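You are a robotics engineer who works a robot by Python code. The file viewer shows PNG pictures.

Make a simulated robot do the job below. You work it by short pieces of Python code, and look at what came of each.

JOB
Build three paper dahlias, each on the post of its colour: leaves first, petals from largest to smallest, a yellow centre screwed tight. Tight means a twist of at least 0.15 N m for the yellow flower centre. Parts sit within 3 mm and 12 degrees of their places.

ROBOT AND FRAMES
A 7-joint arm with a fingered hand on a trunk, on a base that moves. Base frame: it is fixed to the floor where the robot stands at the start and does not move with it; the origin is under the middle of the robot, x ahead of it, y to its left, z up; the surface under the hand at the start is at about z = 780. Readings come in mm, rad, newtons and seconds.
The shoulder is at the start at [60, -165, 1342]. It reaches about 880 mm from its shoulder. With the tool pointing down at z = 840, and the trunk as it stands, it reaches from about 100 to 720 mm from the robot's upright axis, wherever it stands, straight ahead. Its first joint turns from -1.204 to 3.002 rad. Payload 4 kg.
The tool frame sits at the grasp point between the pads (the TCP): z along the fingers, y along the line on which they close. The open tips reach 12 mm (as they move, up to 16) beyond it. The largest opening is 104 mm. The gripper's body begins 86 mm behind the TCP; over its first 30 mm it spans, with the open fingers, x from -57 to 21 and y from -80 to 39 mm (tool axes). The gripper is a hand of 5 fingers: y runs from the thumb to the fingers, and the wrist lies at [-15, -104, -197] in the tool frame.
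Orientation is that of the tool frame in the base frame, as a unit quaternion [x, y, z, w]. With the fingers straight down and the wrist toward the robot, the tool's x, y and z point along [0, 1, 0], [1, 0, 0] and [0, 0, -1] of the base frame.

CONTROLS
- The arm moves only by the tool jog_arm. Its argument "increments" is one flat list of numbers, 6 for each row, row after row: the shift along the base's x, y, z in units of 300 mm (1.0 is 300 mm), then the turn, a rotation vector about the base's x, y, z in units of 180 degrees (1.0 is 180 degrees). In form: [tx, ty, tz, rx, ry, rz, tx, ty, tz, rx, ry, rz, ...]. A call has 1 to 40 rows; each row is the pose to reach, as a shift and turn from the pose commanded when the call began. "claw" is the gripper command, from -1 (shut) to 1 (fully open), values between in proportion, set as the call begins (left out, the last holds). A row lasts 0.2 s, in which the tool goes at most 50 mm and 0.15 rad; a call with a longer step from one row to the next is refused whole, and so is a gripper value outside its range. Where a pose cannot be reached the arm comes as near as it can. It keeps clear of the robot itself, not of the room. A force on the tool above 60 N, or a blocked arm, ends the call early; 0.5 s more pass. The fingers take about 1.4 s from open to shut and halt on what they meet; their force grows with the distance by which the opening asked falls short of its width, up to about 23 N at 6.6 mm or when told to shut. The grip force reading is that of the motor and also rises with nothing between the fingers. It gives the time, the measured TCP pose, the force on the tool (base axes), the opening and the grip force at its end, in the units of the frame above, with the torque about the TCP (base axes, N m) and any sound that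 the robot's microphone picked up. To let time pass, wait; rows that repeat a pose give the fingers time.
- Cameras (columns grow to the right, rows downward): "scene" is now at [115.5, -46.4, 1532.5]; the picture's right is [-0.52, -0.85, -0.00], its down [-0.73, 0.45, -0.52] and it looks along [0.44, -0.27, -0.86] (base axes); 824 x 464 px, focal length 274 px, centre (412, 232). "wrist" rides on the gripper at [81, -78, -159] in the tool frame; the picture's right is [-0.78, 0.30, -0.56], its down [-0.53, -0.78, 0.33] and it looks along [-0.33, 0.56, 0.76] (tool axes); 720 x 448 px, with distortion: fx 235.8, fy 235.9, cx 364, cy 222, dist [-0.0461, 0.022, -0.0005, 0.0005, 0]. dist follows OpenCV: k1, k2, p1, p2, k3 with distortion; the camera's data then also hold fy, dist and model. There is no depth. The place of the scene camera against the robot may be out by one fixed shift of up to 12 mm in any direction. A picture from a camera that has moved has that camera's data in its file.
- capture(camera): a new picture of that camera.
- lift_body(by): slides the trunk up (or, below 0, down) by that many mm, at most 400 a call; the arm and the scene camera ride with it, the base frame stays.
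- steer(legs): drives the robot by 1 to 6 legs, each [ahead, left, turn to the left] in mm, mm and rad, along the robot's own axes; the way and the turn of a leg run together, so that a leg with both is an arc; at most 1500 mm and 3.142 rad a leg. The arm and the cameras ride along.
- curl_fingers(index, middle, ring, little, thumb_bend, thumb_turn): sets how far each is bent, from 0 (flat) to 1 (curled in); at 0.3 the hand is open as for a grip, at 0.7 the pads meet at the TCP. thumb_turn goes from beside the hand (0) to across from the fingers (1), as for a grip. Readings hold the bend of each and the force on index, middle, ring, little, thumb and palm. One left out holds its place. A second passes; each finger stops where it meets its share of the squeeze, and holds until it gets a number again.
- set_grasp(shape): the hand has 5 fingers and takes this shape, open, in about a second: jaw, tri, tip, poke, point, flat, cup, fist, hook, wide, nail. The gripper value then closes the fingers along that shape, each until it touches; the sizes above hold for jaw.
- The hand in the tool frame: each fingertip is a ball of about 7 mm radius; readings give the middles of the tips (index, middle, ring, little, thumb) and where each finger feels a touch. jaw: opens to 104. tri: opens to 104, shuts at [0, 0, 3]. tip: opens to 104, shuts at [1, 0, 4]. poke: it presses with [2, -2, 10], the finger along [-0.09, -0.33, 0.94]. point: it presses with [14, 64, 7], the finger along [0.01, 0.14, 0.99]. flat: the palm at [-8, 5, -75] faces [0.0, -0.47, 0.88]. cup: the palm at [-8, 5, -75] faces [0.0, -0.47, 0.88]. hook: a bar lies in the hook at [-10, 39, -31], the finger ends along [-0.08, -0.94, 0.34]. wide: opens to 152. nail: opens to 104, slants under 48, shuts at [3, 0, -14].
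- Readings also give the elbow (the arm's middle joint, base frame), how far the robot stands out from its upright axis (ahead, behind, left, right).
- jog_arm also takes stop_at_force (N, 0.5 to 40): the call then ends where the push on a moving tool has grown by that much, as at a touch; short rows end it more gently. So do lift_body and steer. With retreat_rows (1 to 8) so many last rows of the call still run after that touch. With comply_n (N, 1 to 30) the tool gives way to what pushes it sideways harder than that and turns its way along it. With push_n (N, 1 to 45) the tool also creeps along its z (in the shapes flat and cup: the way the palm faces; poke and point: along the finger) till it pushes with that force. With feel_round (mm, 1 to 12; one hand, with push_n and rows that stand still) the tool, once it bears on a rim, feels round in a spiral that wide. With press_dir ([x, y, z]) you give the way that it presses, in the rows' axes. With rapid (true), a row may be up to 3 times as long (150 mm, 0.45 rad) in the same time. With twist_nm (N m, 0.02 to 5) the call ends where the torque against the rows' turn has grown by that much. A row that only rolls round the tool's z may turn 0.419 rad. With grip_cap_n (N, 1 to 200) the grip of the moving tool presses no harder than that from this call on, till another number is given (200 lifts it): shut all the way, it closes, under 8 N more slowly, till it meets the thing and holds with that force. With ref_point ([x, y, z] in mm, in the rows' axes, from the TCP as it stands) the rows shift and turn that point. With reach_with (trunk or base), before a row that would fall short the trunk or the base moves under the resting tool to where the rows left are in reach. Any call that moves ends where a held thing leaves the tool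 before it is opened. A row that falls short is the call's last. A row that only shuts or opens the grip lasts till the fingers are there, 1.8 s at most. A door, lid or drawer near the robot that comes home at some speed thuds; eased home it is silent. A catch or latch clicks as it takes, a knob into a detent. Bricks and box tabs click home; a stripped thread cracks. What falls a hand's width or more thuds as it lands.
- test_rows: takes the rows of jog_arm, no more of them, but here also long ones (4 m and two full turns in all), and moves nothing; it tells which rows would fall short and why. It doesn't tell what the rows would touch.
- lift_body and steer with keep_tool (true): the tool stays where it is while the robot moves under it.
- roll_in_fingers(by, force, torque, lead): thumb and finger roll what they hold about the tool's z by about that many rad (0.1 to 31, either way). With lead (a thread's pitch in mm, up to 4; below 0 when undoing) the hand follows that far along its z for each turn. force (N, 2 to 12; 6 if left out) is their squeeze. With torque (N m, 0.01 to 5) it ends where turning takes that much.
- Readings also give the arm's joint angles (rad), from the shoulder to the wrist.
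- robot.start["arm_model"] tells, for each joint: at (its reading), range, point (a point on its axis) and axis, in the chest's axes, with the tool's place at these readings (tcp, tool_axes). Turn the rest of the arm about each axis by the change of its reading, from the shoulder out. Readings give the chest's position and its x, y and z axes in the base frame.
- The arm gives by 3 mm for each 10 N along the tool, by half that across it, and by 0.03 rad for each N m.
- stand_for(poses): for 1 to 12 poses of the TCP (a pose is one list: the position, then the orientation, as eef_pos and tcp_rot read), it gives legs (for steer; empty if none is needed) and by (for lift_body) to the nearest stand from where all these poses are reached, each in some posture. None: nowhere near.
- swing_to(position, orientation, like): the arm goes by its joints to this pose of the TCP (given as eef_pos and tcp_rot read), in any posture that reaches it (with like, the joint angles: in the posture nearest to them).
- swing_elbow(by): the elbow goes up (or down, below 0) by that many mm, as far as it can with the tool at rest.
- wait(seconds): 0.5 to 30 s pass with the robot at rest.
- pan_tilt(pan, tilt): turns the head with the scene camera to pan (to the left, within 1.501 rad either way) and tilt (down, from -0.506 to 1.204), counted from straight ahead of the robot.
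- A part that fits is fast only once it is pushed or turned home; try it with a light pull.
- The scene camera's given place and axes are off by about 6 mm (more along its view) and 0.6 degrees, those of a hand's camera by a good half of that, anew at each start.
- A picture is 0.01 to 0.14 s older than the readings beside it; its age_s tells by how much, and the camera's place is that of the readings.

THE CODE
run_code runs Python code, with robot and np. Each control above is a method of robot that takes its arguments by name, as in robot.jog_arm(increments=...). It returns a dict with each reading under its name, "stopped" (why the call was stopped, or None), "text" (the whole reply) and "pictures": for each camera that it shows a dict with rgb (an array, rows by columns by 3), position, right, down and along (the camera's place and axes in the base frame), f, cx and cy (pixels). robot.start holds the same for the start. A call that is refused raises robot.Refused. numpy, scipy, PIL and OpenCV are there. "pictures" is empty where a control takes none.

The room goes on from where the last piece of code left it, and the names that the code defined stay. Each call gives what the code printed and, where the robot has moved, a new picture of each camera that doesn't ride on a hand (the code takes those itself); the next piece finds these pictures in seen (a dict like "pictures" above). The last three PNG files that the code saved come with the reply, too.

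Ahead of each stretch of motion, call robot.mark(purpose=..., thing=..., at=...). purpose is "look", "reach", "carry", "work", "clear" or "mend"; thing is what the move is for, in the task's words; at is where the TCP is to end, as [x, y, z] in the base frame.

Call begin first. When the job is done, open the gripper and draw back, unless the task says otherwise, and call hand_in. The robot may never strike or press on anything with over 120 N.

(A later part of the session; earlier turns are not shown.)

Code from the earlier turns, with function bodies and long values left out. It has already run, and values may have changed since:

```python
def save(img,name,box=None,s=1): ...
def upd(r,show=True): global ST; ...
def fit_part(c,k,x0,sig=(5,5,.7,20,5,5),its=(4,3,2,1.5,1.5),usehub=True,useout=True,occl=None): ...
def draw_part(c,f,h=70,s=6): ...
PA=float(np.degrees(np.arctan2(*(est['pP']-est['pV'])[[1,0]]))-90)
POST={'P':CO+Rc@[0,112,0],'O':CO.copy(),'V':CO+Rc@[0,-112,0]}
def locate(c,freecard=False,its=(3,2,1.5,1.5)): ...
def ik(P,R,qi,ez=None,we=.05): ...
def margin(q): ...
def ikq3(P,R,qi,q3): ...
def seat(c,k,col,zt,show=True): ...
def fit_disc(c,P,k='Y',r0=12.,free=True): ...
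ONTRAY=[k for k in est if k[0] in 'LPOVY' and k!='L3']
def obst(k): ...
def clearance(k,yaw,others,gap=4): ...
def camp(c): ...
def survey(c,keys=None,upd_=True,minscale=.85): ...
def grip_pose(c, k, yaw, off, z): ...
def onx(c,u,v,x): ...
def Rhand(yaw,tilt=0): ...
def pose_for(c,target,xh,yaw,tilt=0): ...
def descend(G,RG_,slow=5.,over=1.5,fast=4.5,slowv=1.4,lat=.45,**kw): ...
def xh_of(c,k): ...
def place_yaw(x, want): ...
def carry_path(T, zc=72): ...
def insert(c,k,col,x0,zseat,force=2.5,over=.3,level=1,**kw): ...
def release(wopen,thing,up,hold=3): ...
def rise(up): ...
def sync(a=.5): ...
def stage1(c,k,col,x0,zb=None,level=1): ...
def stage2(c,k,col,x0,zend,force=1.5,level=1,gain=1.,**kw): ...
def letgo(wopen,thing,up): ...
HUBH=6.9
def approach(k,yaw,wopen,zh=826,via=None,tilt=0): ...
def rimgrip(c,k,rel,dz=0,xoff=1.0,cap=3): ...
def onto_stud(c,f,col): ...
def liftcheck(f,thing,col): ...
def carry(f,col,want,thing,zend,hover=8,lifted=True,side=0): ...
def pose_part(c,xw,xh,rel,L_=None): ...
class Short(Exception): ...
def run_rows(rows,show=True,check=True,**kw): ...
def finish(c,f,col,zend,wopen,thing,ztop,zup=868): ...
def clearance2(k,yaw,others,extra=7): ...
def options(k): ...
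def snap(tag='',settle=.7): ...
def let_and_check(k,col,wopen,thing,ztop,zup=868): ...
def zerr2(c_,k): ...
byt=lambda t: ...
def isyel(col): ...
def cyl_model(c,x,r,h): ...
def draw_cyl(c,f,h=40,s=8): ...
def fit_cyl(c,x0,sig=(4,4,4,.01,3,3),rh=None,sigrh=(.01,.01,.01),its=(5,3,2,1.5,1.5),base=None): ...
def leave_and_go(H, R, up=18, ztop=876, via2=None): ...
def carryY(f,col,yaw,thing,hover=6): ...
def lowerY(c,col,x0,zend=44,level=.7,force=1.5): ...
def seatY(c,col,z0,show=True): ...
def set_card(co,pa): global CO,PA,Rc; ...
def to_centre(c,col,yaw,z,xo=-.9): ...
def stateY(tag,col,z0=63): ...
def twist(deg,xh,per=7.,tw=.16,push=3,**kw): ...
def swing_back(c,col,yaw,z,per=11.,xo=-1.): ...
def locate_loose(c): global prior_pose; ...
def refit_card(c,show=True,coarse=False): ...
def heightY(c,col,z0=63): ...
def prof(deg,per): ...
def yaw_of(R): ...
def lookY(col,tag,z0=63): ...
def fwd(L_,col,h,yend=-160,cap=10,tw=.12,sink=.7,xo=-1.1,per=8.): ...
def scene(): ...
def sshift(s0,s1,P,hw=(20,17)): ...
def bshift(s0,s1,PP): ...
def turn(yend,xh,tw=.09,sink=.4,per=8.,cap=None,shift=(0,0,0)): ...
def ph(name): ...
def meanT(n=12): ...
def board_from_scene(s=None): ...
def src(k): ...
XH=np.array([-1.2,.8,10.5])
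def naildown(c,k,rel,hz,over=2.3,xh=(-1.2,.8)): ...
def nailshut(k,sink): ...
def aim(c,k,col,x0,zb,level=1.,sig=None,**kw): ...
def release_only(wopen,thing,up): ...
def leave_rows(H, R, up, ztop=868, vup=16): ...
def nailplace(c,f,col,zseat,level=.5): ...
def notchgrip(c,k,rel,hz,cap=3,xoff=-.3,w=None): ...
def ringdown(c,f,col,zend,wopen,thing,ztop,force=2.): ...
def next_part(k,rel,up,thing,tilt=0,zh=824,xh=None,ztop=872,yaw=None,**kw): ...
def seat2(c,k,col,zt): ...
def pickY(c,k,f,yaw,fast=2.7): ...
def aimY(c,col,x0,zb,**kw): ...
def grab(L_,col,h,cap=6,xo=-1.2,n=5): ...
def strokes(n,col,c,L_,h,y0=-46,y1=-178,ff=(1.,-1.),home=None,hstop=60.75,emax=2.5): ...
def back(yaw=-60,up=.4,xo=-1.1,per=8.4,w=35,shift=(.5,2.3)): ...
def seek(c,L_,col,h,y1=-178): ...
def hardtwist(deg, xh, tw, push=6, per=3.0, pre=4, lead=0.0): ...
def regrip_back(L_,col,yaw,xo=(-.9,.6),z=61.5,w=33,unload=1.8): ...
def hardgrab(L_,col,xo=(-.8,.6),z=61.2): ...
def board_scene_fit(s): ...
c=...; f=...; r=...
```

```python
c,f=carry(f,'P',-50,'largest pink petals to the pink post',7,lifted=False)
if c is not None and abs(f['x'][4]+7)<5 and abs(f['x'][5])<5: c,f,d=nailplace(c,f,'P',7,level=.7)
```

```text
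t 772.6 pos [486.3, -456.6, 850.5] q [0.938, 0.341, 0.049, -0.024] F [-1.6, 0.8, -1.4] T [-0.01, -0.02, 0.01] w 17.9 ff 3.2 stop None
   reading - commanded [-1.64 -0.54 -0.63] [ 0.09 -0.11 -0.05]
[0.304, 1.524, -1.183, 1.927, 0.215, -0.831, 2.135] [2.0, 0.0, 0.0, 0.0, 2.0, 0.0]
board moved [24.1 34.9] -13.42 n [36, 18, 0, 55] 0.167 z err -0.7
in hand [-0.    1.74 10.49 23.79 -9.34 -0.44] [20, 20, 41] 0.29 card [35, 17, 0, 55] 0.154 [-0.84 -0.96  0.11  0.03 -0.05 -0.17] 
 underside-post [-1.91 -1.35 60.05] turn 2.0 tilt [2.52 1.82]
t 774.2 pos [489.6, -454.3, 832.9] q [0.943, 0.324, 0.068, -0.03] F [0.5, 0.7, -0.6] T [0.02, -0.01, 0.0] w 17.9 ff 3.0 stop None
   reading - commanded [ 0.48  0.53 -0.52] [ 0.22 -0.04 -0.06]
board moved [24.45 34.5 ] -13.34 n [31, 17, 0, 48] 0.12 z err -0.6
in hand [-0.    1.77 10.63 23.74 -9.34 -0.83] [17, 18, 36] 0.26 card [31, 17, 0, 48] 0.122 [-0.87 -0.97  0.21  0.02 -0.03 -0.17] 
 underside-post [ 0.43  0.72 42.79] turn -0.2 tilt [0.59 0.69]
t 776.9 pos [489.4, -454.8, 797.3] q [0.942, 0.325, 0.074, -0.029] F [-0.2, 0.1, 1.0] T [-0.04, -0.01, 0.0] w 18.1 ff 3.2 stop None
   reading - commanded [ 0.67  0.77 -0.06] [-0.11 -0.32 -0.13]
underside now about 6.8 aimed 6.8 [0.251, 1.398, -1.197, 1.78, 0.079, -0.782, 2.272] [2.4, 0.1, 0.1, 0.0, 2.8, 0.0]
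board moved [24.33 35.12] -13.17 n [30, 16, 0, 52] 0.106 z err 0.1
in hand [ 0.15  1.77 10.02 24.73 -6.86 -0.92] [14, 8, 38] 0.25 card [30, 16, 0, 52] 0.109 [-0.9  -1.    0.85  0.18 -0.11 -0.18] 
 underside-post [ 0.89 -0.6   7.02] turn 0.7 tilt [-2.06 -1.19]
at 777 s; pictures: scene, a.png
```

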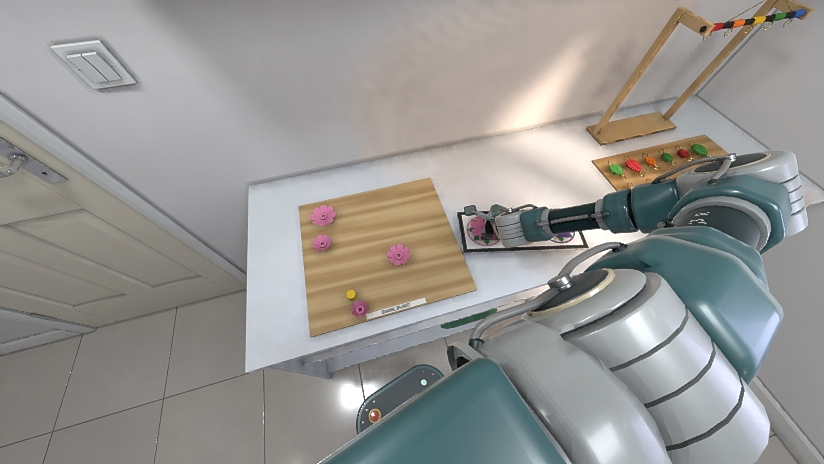

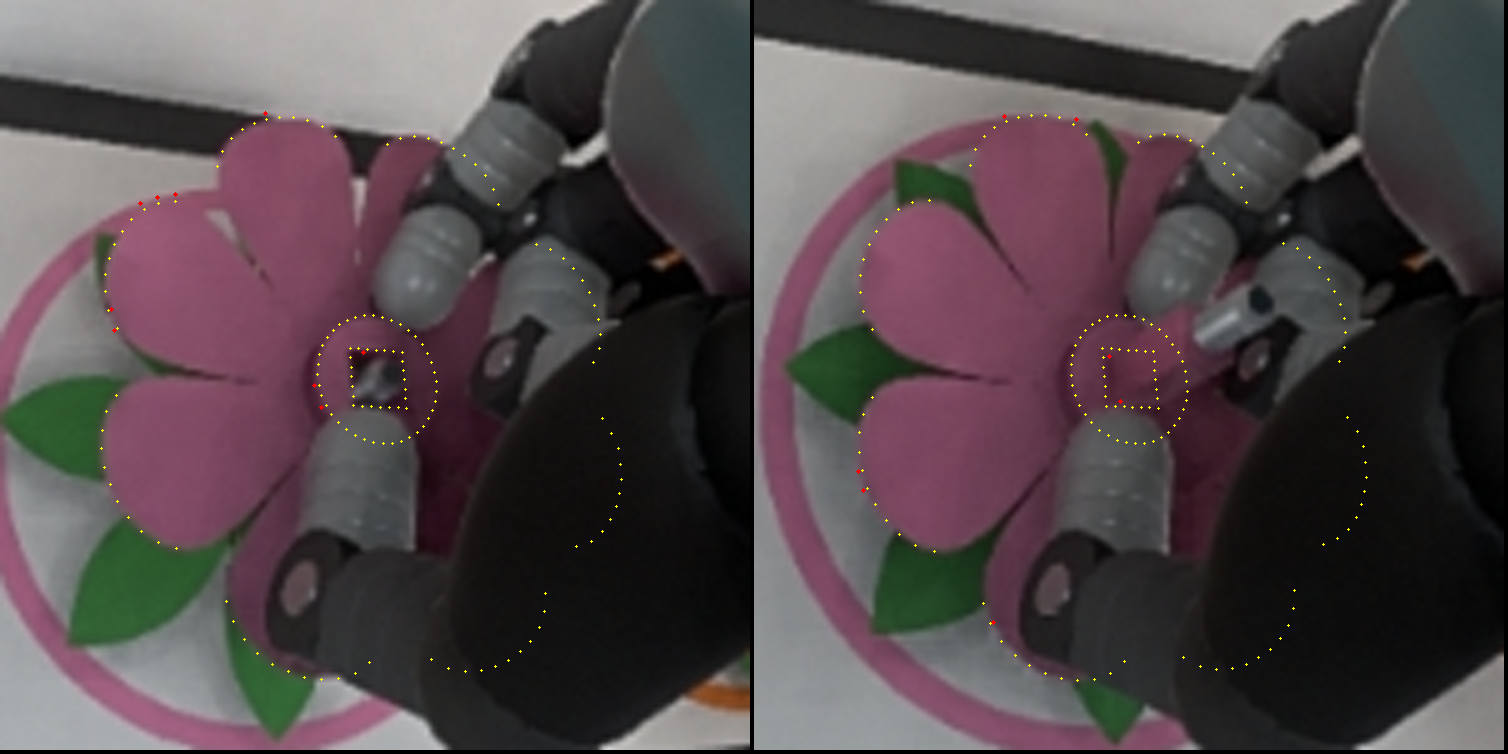

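```python
r=release_only(30,'largest pink petals',55); ONTRAY.remove('P1')
c=snap('P1 let go'); f1,L_=seat(c,'P1','P',14)
SIG=[.35,.35,1.2,10,8,8]
if max(r['finger forces'])<2:
    c=next_part('P2',-22.5,53,'second pink petals',zh=828,ztop=858)
    if c is not None:
        r=upd(robot.set_grasp(shape='tip'))
        c,f=notchgrip(c,'P2',-22.5,-4.9,3,w=82)
```

```text
t 779.0 pos [489.4, -455.3, 798.1] q [0.942, 0.325, 0.074, -0.029] F [-0.2, -0.9, 1.8] T [0.06, 0.02, 0.0] w 17.9 ff 0.8 stop None
   reading - commanded [0.67 0.27 0.74] [-0.11 -0.32 -0.13]
[1.1, 0.1, 0.0, 0.0, 1.6, 0.0] 17.9
seat P1 [ 0.48 -0.62 13.83  0.63  1.05 -2.63] [12, 8, 40] 0.24
t 784.1 pos [789.8, -54.1, 827.2] q [0.923, 0.385, 0.001, -0.002] F [-0.8, 0.6, 0.0] T [0.0, -0.02, 0.01] w 29.1 ff 0.1 stop None
   reading - commanded [ 0.44 -0.71 -0.8 ] [ 0.26 -0.02  0.12]
[0.939, 0.098, -1.243, 0.841, 0.272, -1.33, 1.66] [0.1, 0.0, 0.0, 0.0, 0.0, 0.0]
P2 [789.24 -54.89] moved [-0.12 -1.5 ] th -22.8 -22.3 [35, 28, 63] 0.27
P4 [697.76 -16.23] moved [ 0.34 -1.14] th -3.3 -3.0 [40, 28, 81] 0.17
t 785.0 pos [789.4, -53.5, 827.5] q [0.923, 0.385, 0.001, -0.003] F [0.0, -0.2, -0.2] T [0.0, 0.0, -0.03] w 96.8 ff 0.0 stop None
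t 787.7 pos [789.8, -54.5, 798.1] q [0.925, 0.381, -0.004, 0.001] F [-0.4, 0.1, -0.6] T [0.03, 0.03, -0.02] w 82.2 ff 0.0 stop None
   reading - commanded [ 0.46  0.43 -0.36] [-0.22  0.38  0.12]
[0.0, 0.1, 0.1, 0.0, 0.1, 0.0] [0.7, 47.9, 3.6] [0.4, -48.6, 3.2]
[-0.1  -0.34 -4.52 22.47  0.26 -0.01] 
 [-0.65  0.55 -4.92 22.6   2.14 -0.15] [38, 28, 45] 0.23
t 789.6 pos [789.8, -54.6, 798.0] q [0.925, 0.381, -0.004, 0.001] F [-0.1, -0.8, -0.3] T [0.0, 0.01, 0.0] w 62.0 ff 3.1 stop None
   reading - commanded [ 0.46  0.33 -0.46] [-0.22  0.38  0.12]
[2.6, 0.1, 0.0, 0.0, 3.7, 0.0] [-0.8, 34.2, 4.1] [0.6, -43.0, 2.4] [[-0.1, 31.4, 1.9], None, None, None, [1.0, -40.1, 0.4]]
[-4.88  0.29 -3.41 22.3   0.94 -0.25] [39, 28, 39] 0.23
at 790 s; pictures: scene, a.png
```

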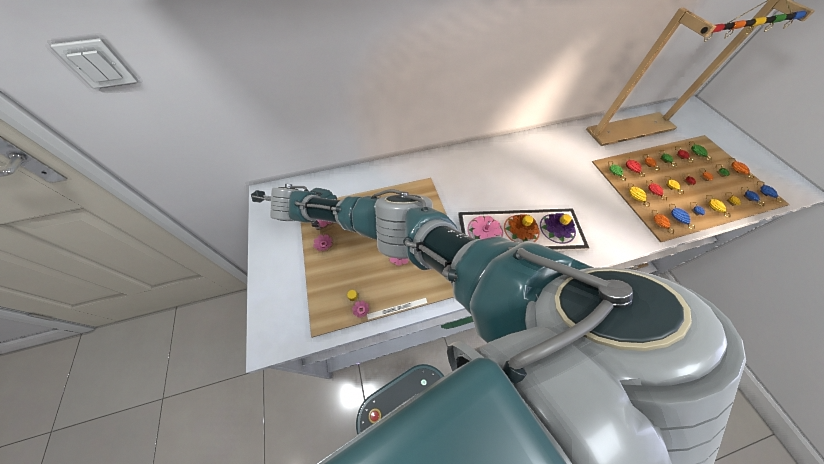

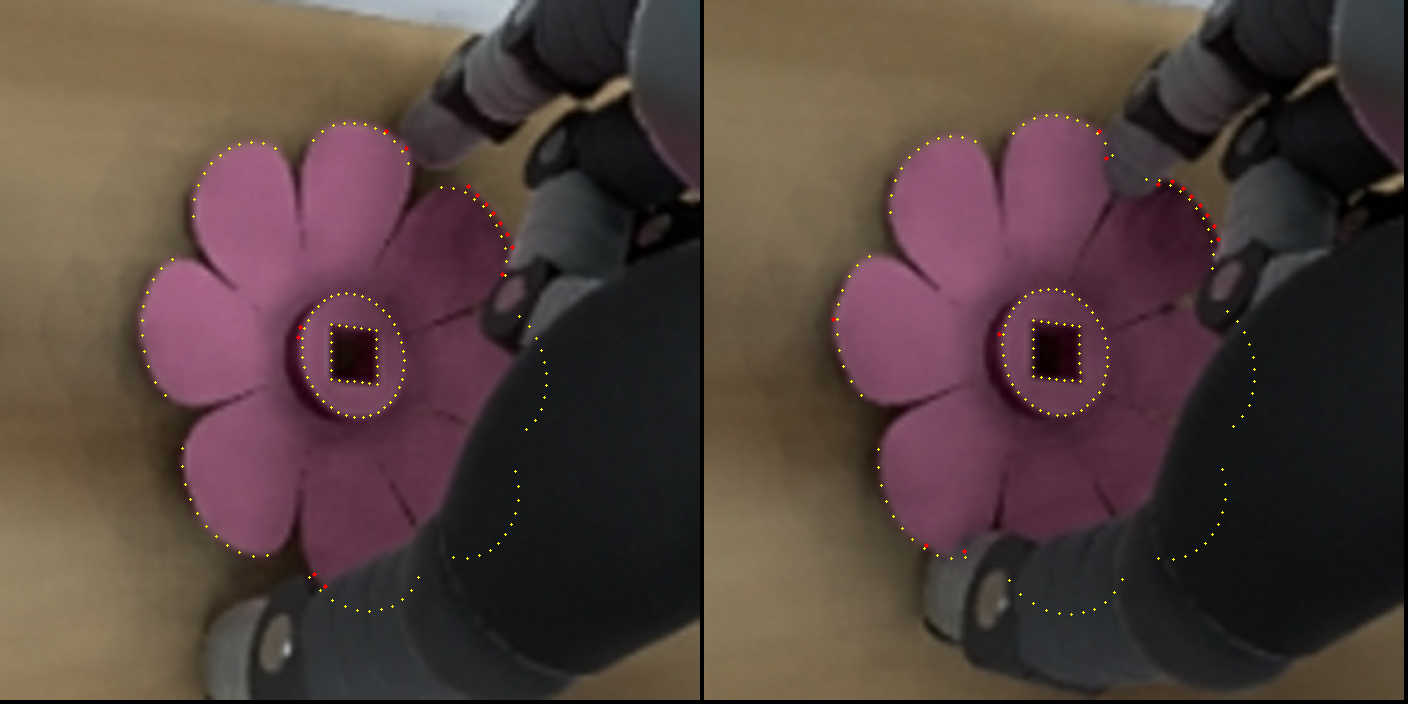

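```python
c,f=carry(f,'P',-50,'second pink petals to the pink post',16,lifted=False)
if c is not None:
    L_=locate(c); fp=fit_part(L_['cam'],'P1',[*(POST['P']+[0,0,14]),PA,0,0],sig=(.3,.3,4,4,3,3),its=(3,2,1.5),usehub=False); print('P1',fp['x']-[*POST['P'],PA,0,0],fp['n'],fp['rms'])
    save(draw_part(L_['cam'],fp,80,6),'b.png')
```

```text
t 794.2 pos [490.3, -460.5, 865.1] q [0.941, 0.339, -0.007, 0.0] F [0.2, 0.0, -0.5] T [0.01, 0.07, -0.01] w 63.7 ff 3.7 stop None
   reading - commanded [-0.43 -1.03 -0.31] [ 0.14 -0.13  0.05]
[0.396, 1.508, -1.192, 1.953, 0.34, -0.986, 1.955] [2.3, 0.0, 0.0, 0.0, 2.2, 0.0]
board moved [24.21 35.34] -13.51 n [39, 18, 0, 72] 0.143 z err -0.3
in hand [-5.19  0.76 -3.48 22.09 -0.77 -2.65] [40, 20, 41] 0.24 card [39, 18, 0, 72] 0.144 [-0.92 -0.94  0.4   0.22 -0.03 -0.18] 
 underside-post [-1.49 -1.37 60.79] turn 0.0 tilt [-0.33  2.62]
P1 [ 0.25 -0.02 14.51 -0.17  2.98 -0.96] [0, 0, 56] 0.26
at 794 s; pictures: scene, a.png, b.png
```

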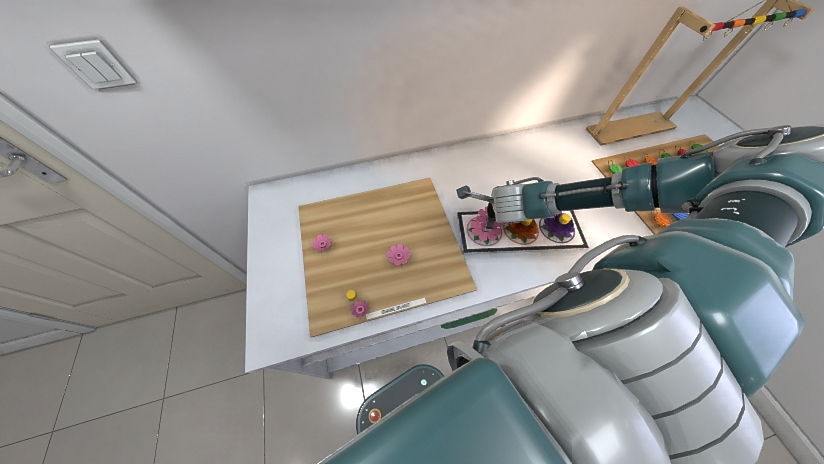

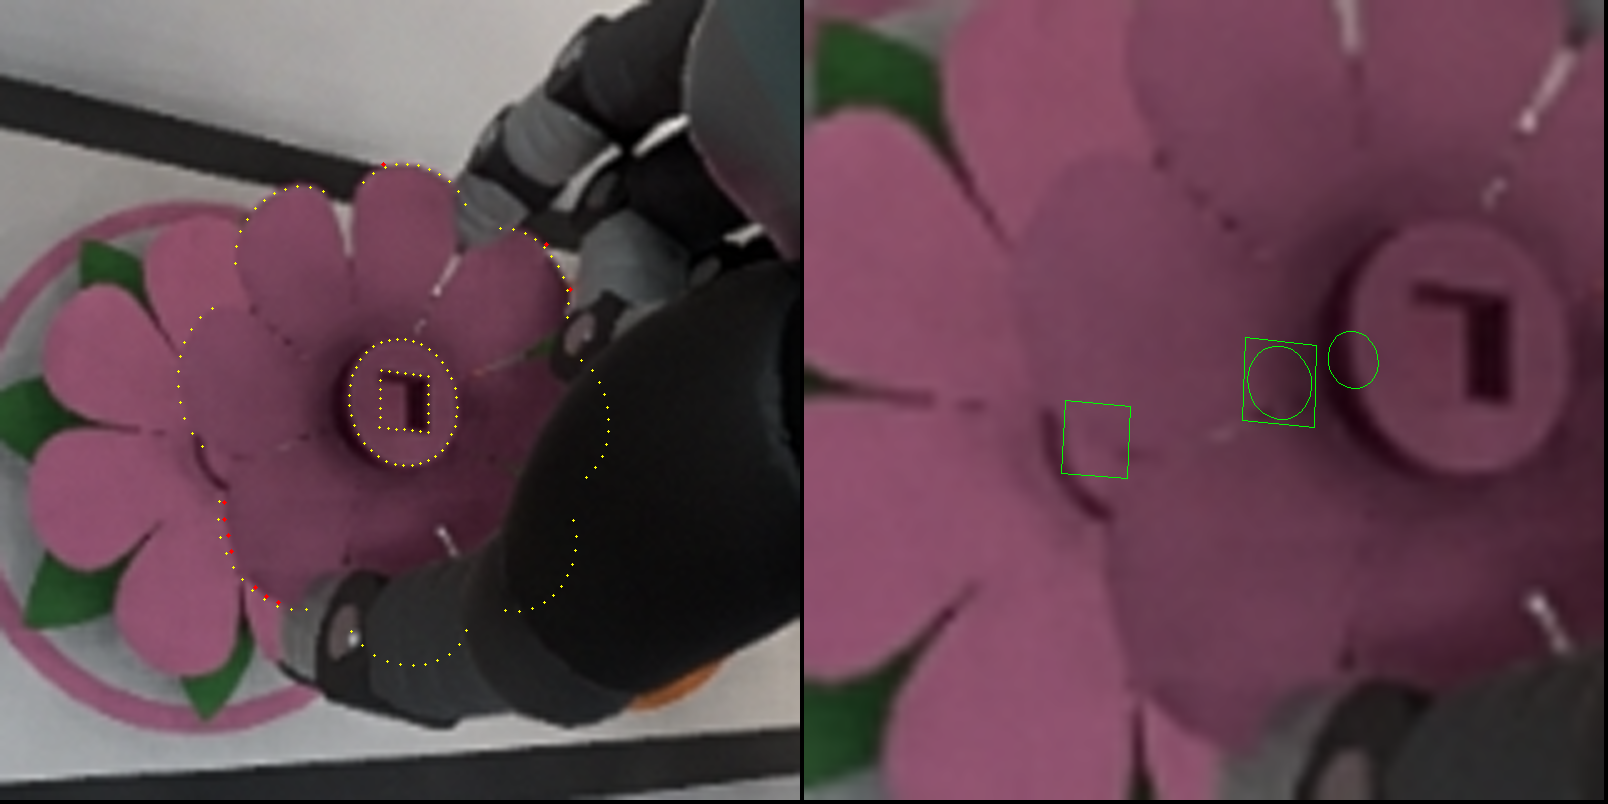

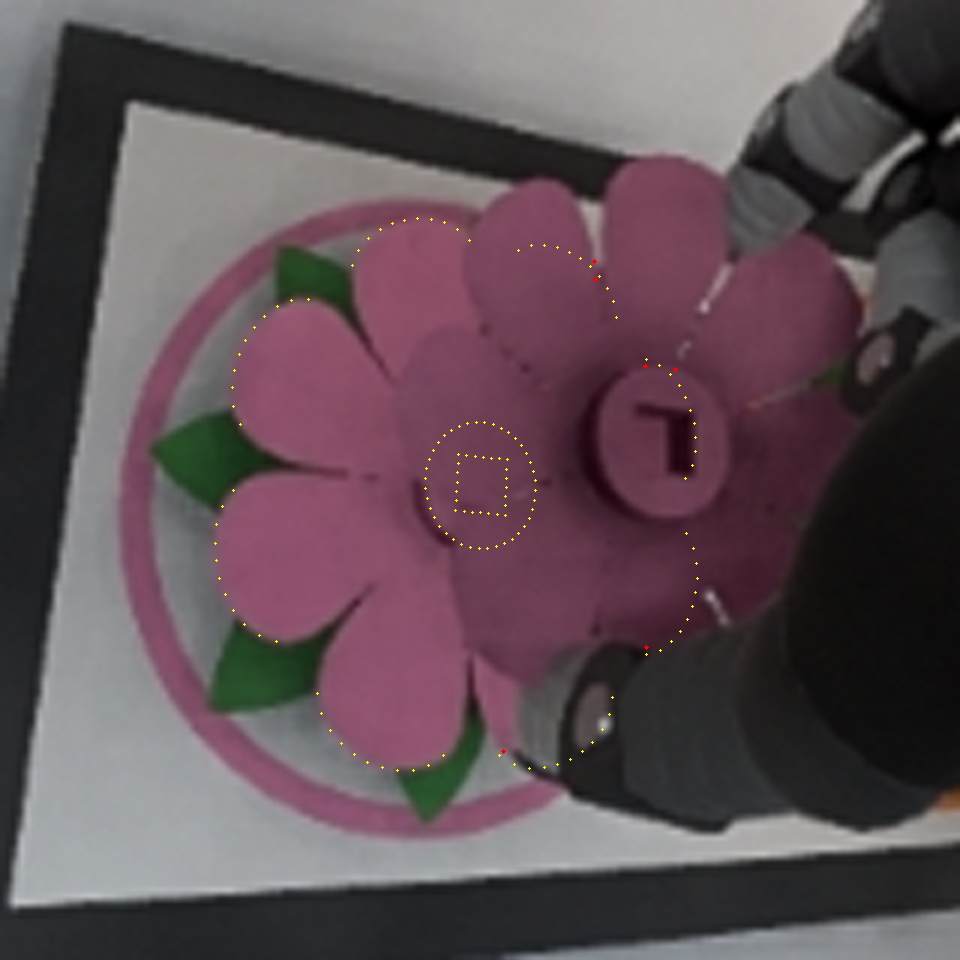

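```python
c,f=onto_stud(c,f,'P')
if c is not None:
    zend=26.6+f['x'][2]-HUBH; print('zend',zend)
    c,f,ok=ringdown(c,f,'P',zend,82,'second pink petals',21)
```

```text
t 795.9 pos [491.6, -458.9, 846.0] q [0.94, 0.34, -0.003, -0.019] F [0.2, 1.3, 0.1] T [-0.03, -0.01, -0.02] w 62.7 ff 3.4 stop None
   reading - commanded [-0.44  0.32 -0.59] [-0.17 -0.05  0.15]
board moved [24.91 34.95] -13.4 n [36, 17, 0, 67] 0.133 z err -0.4
in hand [-5.23  1.36 -2.84 21.33 -0.35 -2.23] [40, 27, 37] 0.28 card [36, 17, 0, 67] 0.133 [-0.88 -0.96  0.41  0.04 -0.03 -0.17] 
 underside-post [-0.15  0.93 42.74] turn -0.8 tilt [-0.1  -0.12]
zend 16.86287680426073
t 798.6 pos [491.1, -457.9, 822.0] q [0.939, 0.344, -0.004, -0.02] F [0.8, -0.3, 0.5] T [-0.01, 0.02, -0.03] w 62.5 ff 3.1 stop stopped in row 10: the force on the tool changed by as much as was asked; the commanded pose now lies on the row's line, as far along as the tool got
   reading - commanded [-1.16  2.32  0.02] [ 0.14  0.07 -0.19]
underside now about 18.3 aimed 16.86287680426073 [0.36, 1.422, -1.206, 1.829, 0.309, -0.901, 1.965] [2.7, 0.0, 0.0, 0.1, 2.7, 0.0]
board moved [24.85 35.63] -13.29 n [36, 20, 0, 64] 0.138 z err -0.9
in hand [-5.23  1.33 -2.45 21.46 -0.79 -1.37] [17, 10, 49] 0.3 card [36, 20, 0, 64] 0.138 [-0.9  -0.98 -0.11  0.15 -0.1  -0.17] 
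 underside-post [-0.25  0.12 18.31] turn -0.1 tilt [ 0.8  -0.52]
t 800.5 pos [491.1, -457.9, 822.0] q [0.939, 0.344, -0.004, -0.02] F [0.5, 0.3, -0.4] T [-0.01, 0.01, 0.02] w 83.5 ff 0.1 stop None
   reading - commanded [-1.16  2.32  0.02] [ 0.14  0.07 -0.19]
[0.0, 0.0, 0.0, 0.0, 0.0, 0.0] 83.5
seat P2 [-0.18  0.28 20.5  -0.04  1.55 -2.39] [24, 18, 44] 0.28
at 800 s; pictures: scene, b.png
```

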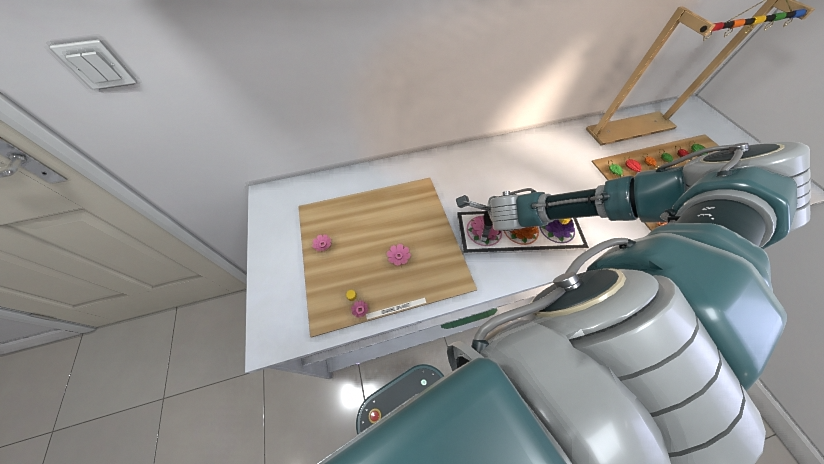

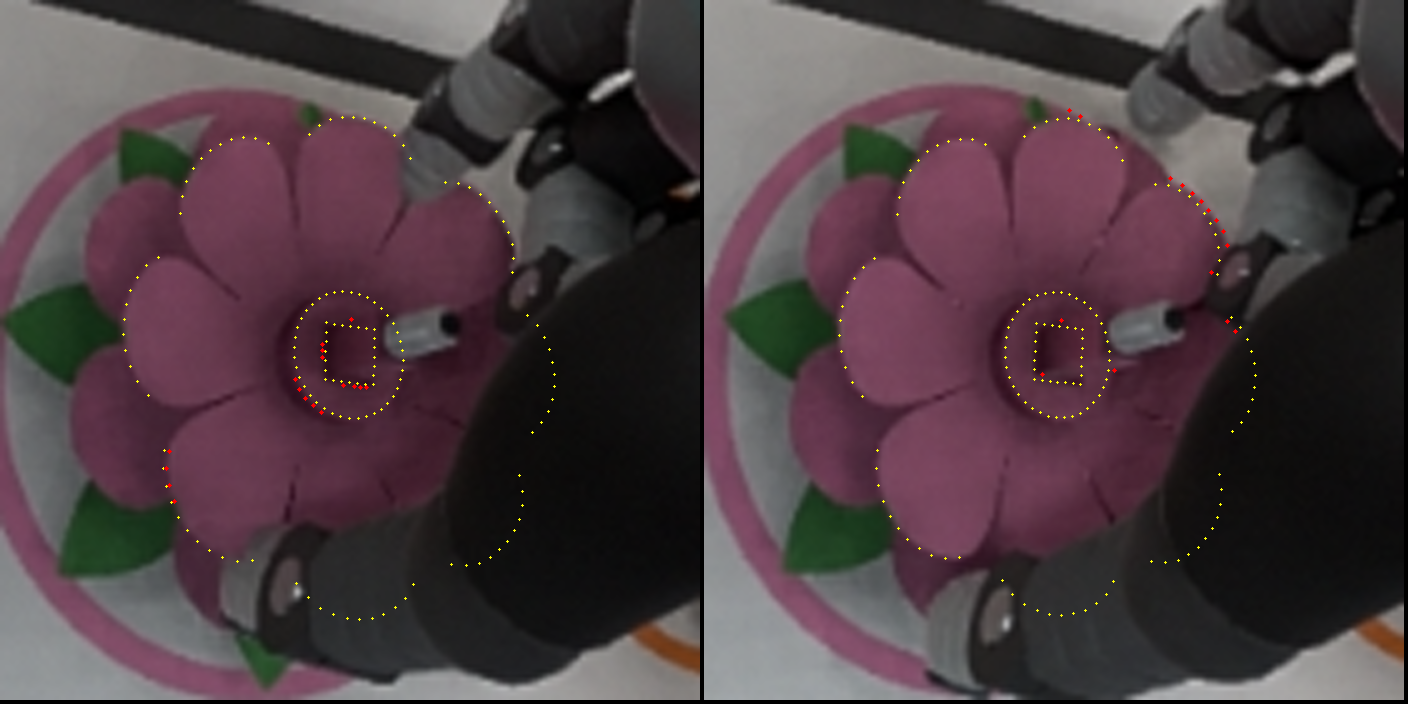

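```python
c=next_part('P3',-45,41,'third pink petals',zh=824,ztop=866)
if c is not None: c,f=notchgrip(c,'P3',-45,-5.7,3,w=69)
```

```text
t 803.8 pos [549.8, -192.6, 823.9] q [0.964, 0.265, -0.001, 0.001] F [0.1, 0.1, 0.4] T [0.0, 0.0, -0.02] w 83.6 ff 0.1 stop None
   reading - commanded [ 0.36 -1.29 -0.1 ] [-0.14  0.08  0.26]
[0.527, 0.728, -1.215, 1.883, 0.192, -1.761, 2.096] [0.0, 0.0, 0.0, 0.1, 0.0, 0.1]
P3 [ 549.26 -191.01] moved [-0.18  0.3 ] th -14.8 -14.5 [40, 28, 86] 0.19
t 805.5 pos [548.9, -191.2, 799.6] q [0.965, 0.261, -0.001, 0.0] F [-0.4, 0.1, 0.3] T [0.0, 0.01, -0.01] w 70.9 ff 0.1 stop None
   reading - commanded [-0.42 -0.25  0.52] [-0.06  0.13  0.16]
[0.0, 0.0, 0.0, 0.0, 0.0, 0.1] [-0.2, 41.2, 3.7] [0.3, -42.6, 3.0]
[ 0.02  0.16 -5.58 44.98  0.04 -0.02] 
 [-0.61  0.54 -5.61 44.92  0.31 -0.42] [39, 25, 56] 0.24
t 807.5 pos [547.6, -189.8, 799.4] q [0.965, 0.261, -0.001, 0.0] F [-0.2, -0.4, -0.9] T [0.01, -0.01, -0.02] w 54.1 ff 3.0 stop None
   reading - commanded [-1.72  1.15  0.32] [-0.06  0.13  0.16]
[2.5, 0.0, 0.0, 0.0, 2.8, 0.0] [0.0, 30.7, 4.2] [0.2, -37.5, 3.3] [[-0.3, 28.1, 0.2], None, None, None, [-0.4, -34.9, 0.1]]
[-3.41  0.4  -3.85 45.08 -1.33 -1.1 ] [33, 28, 46] 0.24
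at 808 s; pictures: scene, a.png
```

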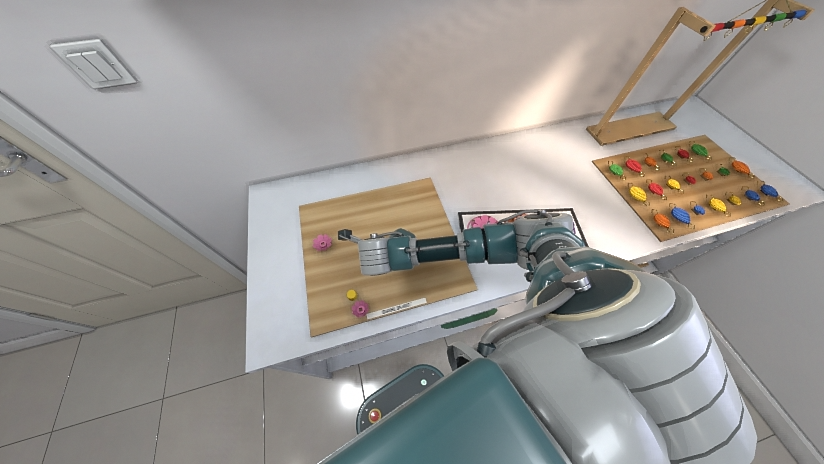

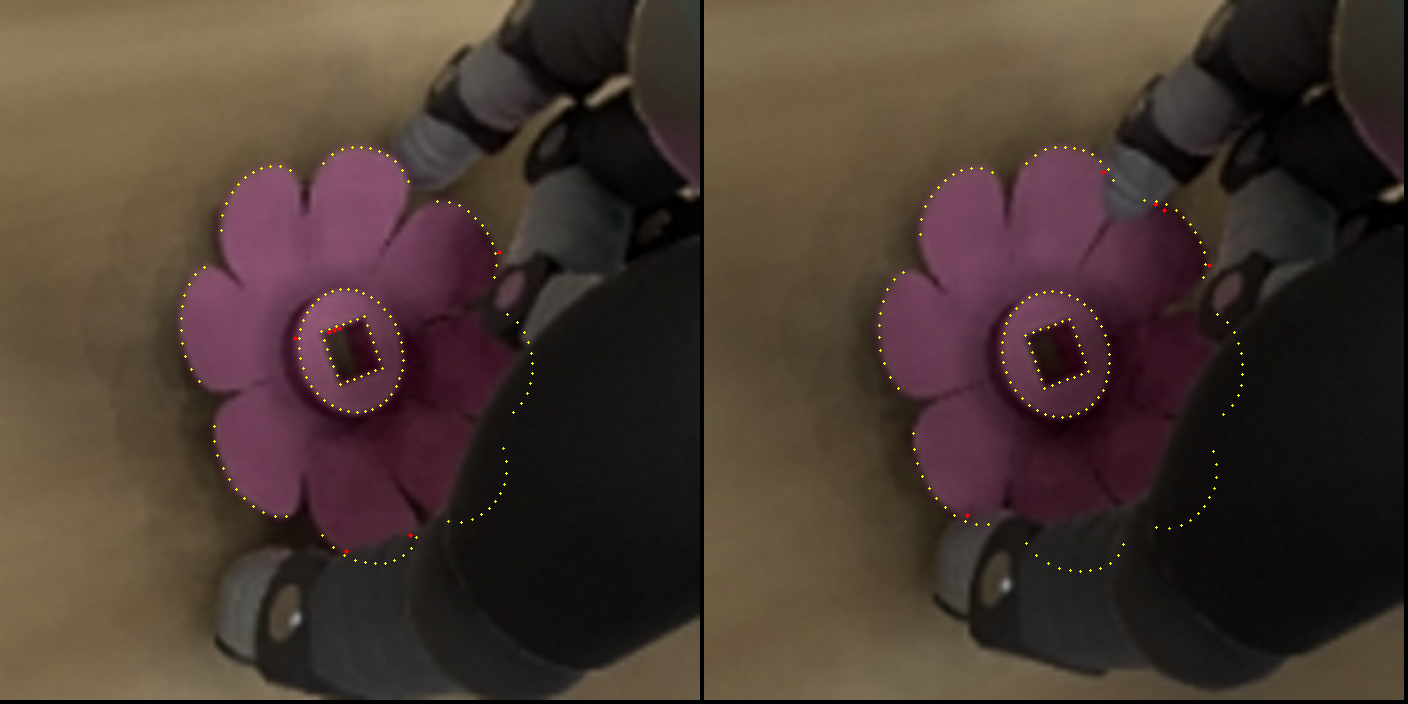

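```python
c,f=carry(f,'P',-73,'third pink petals to the pink post',26,lifted=False)
if c is not None: c,f=onto_stud(c,f,'P')
if c is not None:
    zend=36.9+f['x'][2]-HUBH; print('zend',zend)
    c,f,ok=ringdown(c,f,'P',zend,68,'third pink petals',28)
```

```text
t 811.0 pos [490.6, -458.0, 865.1] q [0.99, 0.143, 0.01, -0.011] F [0.4, -0.3, 0.3] T [-0.01, 0.03, 0.0] w 53.9 ff 2.7 stop None
   reading - commanded [ 1.54  0.64 -0.69] [-0.02  0.01 -0.22]
[0.305, 1.407, -1.005, 1.93, 0.482, -1.271, 2.168] [2.6, 0.0, 0.0, 0.0, 2.8, 0.1]
board moved [24.84 35.23] -13.27 n [27, 15, 0, 51] 0.135 z err -1.1
in hand [-3.38  0.45 -3.74 45.06 -1.35 -1.08] [40, 28, 37] 0.23 card [27, 15, 0, 51] 0.135 [-0.89 -0.99 -0.25 -0.01  0.01 -0.17] 
 underside-post [ 0.38 -0.16 60.01] turn -0.4 tilt [0.04 0.01]
t 812.6 pos [489.9, -458.6, 847.7] q [0.989, 0.148, 0.01, -0.01] F [-0.6, -1.2, -0.6] T [0.02, -0.01, 0.0] w 54.8 ff 3.1 stop None
   reading - commanded [ 0.44 -0.43 -0.28] [-0.14  0.02  0.09]
board moved [24.46 34.64] -13.27 n [28, 15, 0, 51] 0.132 z err -0.7
in hand [-3.42  0.57 -3.44 45.57 -1.7  -1.94] [38, 24, 45] 0.22 card [28, 15, 0, 51] 0.133 [-0.89 -1.02  0.07 -0.03 -0.   -0.16] 
 underside-post [ 0.29  0.12 43.2 ] turn 0.6 tilt [0.09 1.01]
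zend 26.561544350998602
t 814.7 pos [490.8, -458.1, 830.9] q [0.99, 0.141, 0.012, -0.02] F [-0.4, 0.2, 0.1] T [-0.02, 0.0, 0.0] w 54.8 ff 3.0 stop None
   reading - commanded [ 1.71  0.44 -0.28] [ 0.08 -0.   -0.09]
underside now about 26.5 aimed 26.561544350998602 [0.321, 1.347, -1.066, 1.845, 0.45, -1.213, 2.189] [2.9, 0.0, 0.0, 0.1, 3.4, 0.0]
board moved [24.9  34.63] -13.26 n [28, 15, 0, 49] 0.13 z err -0.2
in hand [-3.46  0.7  -3.27 45.6  -1.33 -2.16] [34, 17, 51] 0.23 card [28, 15, 0, 49] 0.129 [-0.91 -0.98  0.56  0.03  0.01 -0.16] 
 underside-post [ 0.32  0.48 27.13] turn -0.1 tilt [-0.36 -0.01]
t 816.3 pos [489.9, -458.6, 831.9] q [0.99, 0.142, 0.011, -0.02] F [0.4, 0.0, -0.5] T [0.01, 0.02, -0.02] w 67.7 ff 0.0 stop None
   reading - commanded [ 0.81 -0.06  0.72] [0.06 0.11 0.03]
[0.0, 0.1, 0.0, 0.0, 0.0, 0.1] 67.7
seat P3 [-0.07  0.08 28.42 -0.65  0.85 -0.72] [35, 17, 50] 0.24
at 816 s; pictures: scene, a.png, b.png
```

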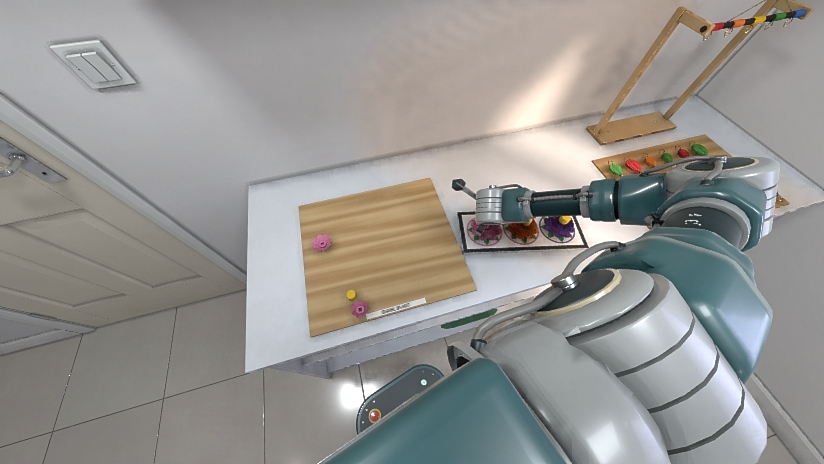

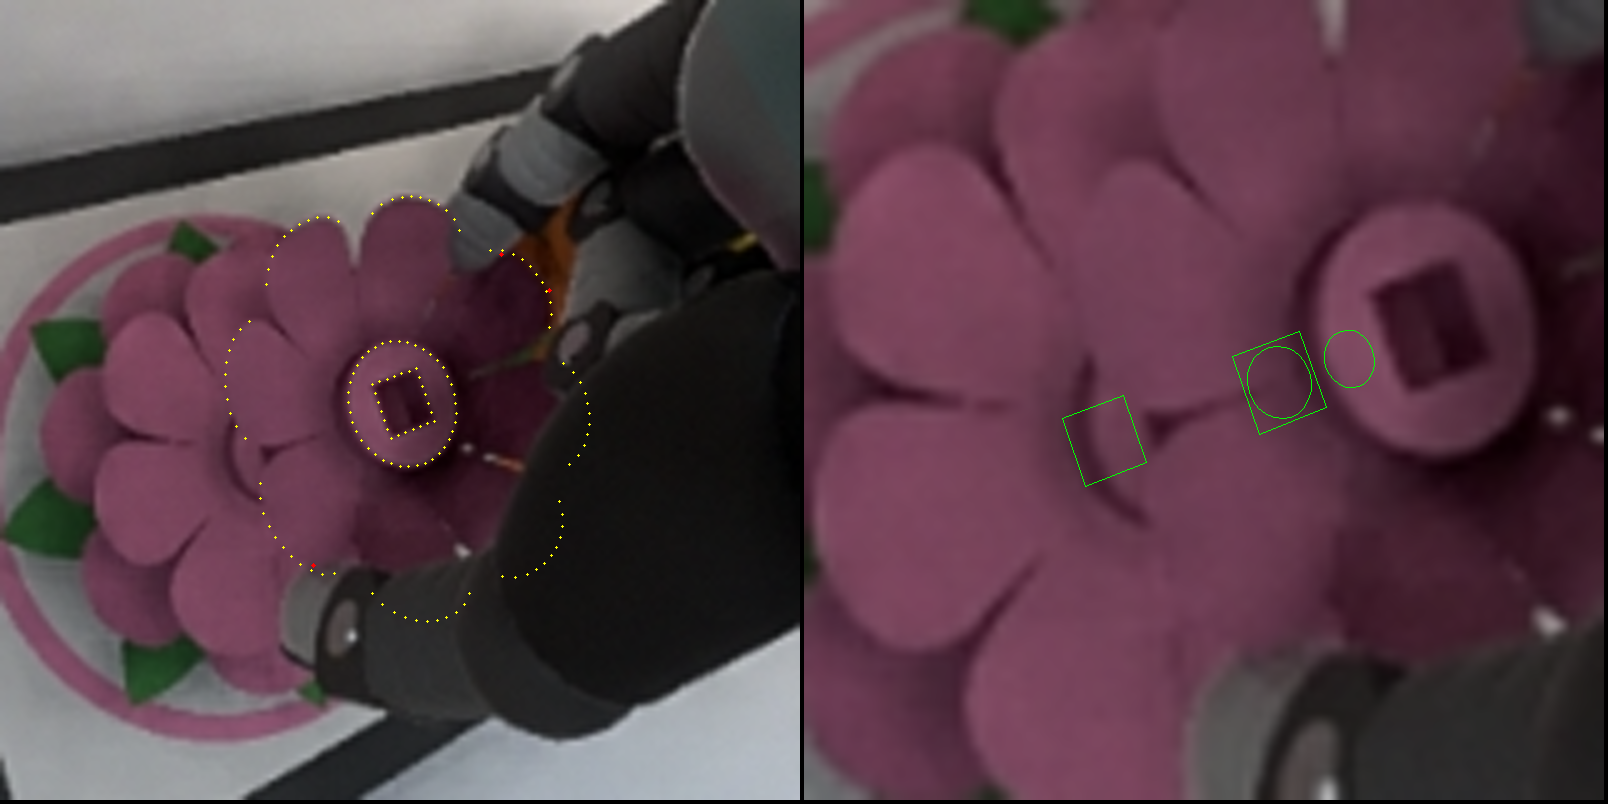

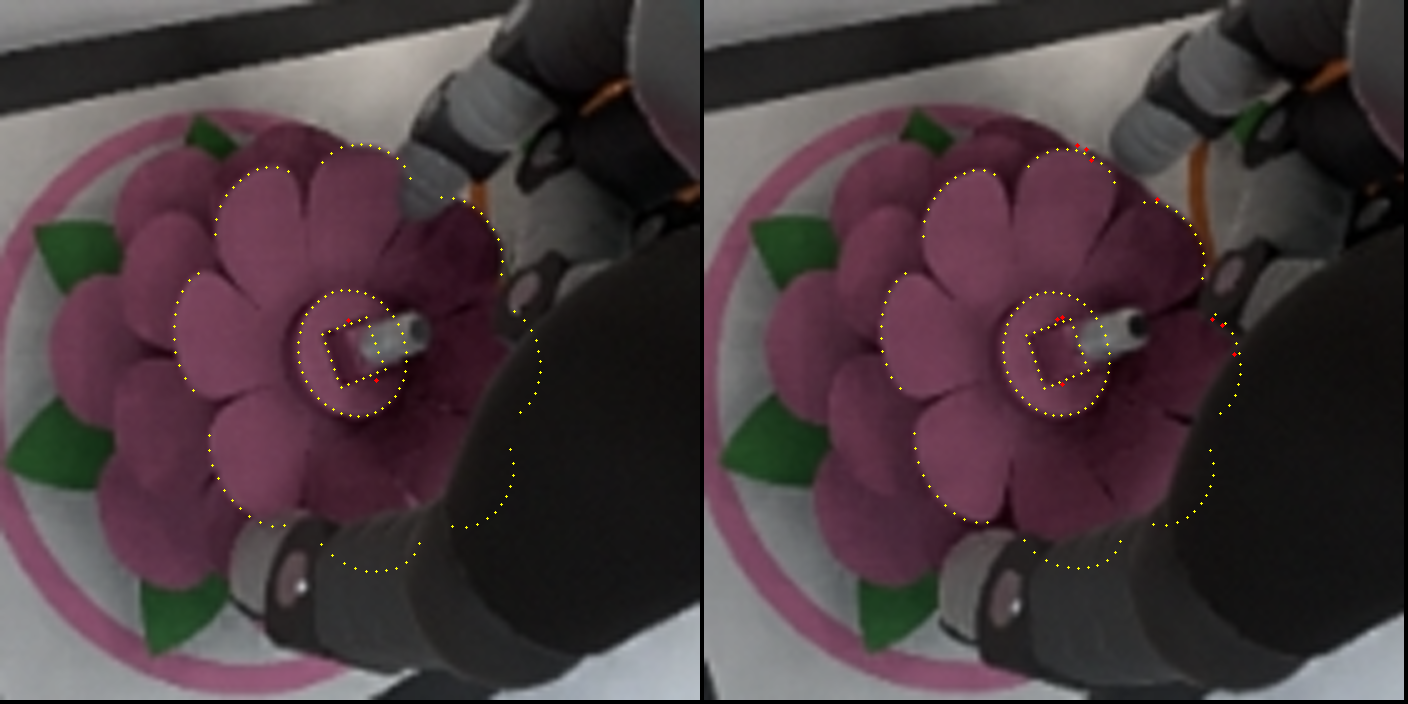

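```python
c=next_part('P4',-22.5,31,'fourth pink petals',zh=824,ztop=866)
if c is not None: c,f=notchgrip(c,'P4',-22.5,-7.0,2.6,w=57)
```

```text
t 821.3 pos [697.5, -16.9, 823.2] q [0.847, 0.531, 0.0, -0.001] F [-0.5, -0.6, 0.0] T [-0.02, -0.02, 0.04] w 67.8 ff 0.0 stop None
   reading - commanded [-0.26 -0.67 -0.8 ] [ 0.1   0.06 -0.07]
[0.792, 0.295, -1.311, 1.37, 0.19, -1.398, 1.59] [0.0, 0.0, 0.1, 0.1, 0.1, 0.1]
P4 [697.67 -15.52] moved [-0.09  0.71] th -3.2 -3.3 [40, 28, 87] 0.17
t 823.1 pos [698.5, -16.5, 800.5] q [0.847, 0.531, 0.0, -0.001] F [0.1, 0.7, 0.6] T [-0.01, -0.02, 0.01] w 55.3 ff 0.1 stop None
   reading - commanded [ 0.49 -1.02 -0.06] [ 0.12  0.08 -0.15]
[0.0, 0.0, 0.0, 0.1, 0.1, 0.1] [0.4, 35.2, 3.8] [-0.9, -35.8, 3.2]
[-0.72  0.17 -6.77 22.56 -0.02 -0.04] 
 [-0.53  0.32 -6.44 22.65  0.02 -0.21] [40, 28, 71] 0.19
t 824.7 pos [698.4, -16.8, 800.6] q [0.848, 0.531, 0.0, -0.001] F [-0.5, 0.3, 0.0] T [0.03, 0.01, 0.02] w 44.5 ff 2.2 stop None
   reading - commanded [ 0.39 -1.32  0.04] [ 0.12  0.08 -0.21]
[2.2, 0.0, 0.1, 0.1, 2.1, 0.0] [-0.1, 29.2, 3.7] [-0.3, -31.1, 2.5] [[-0.4, 25.4, 0.9], None, None, None, [-0.1, -25.7, -1.0]]
[-1.34  0.79 -4.28 22.78 -1.17  0.28] [40, 28, 53] 0.18
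at 825 s; pictures: scene, a.png
```

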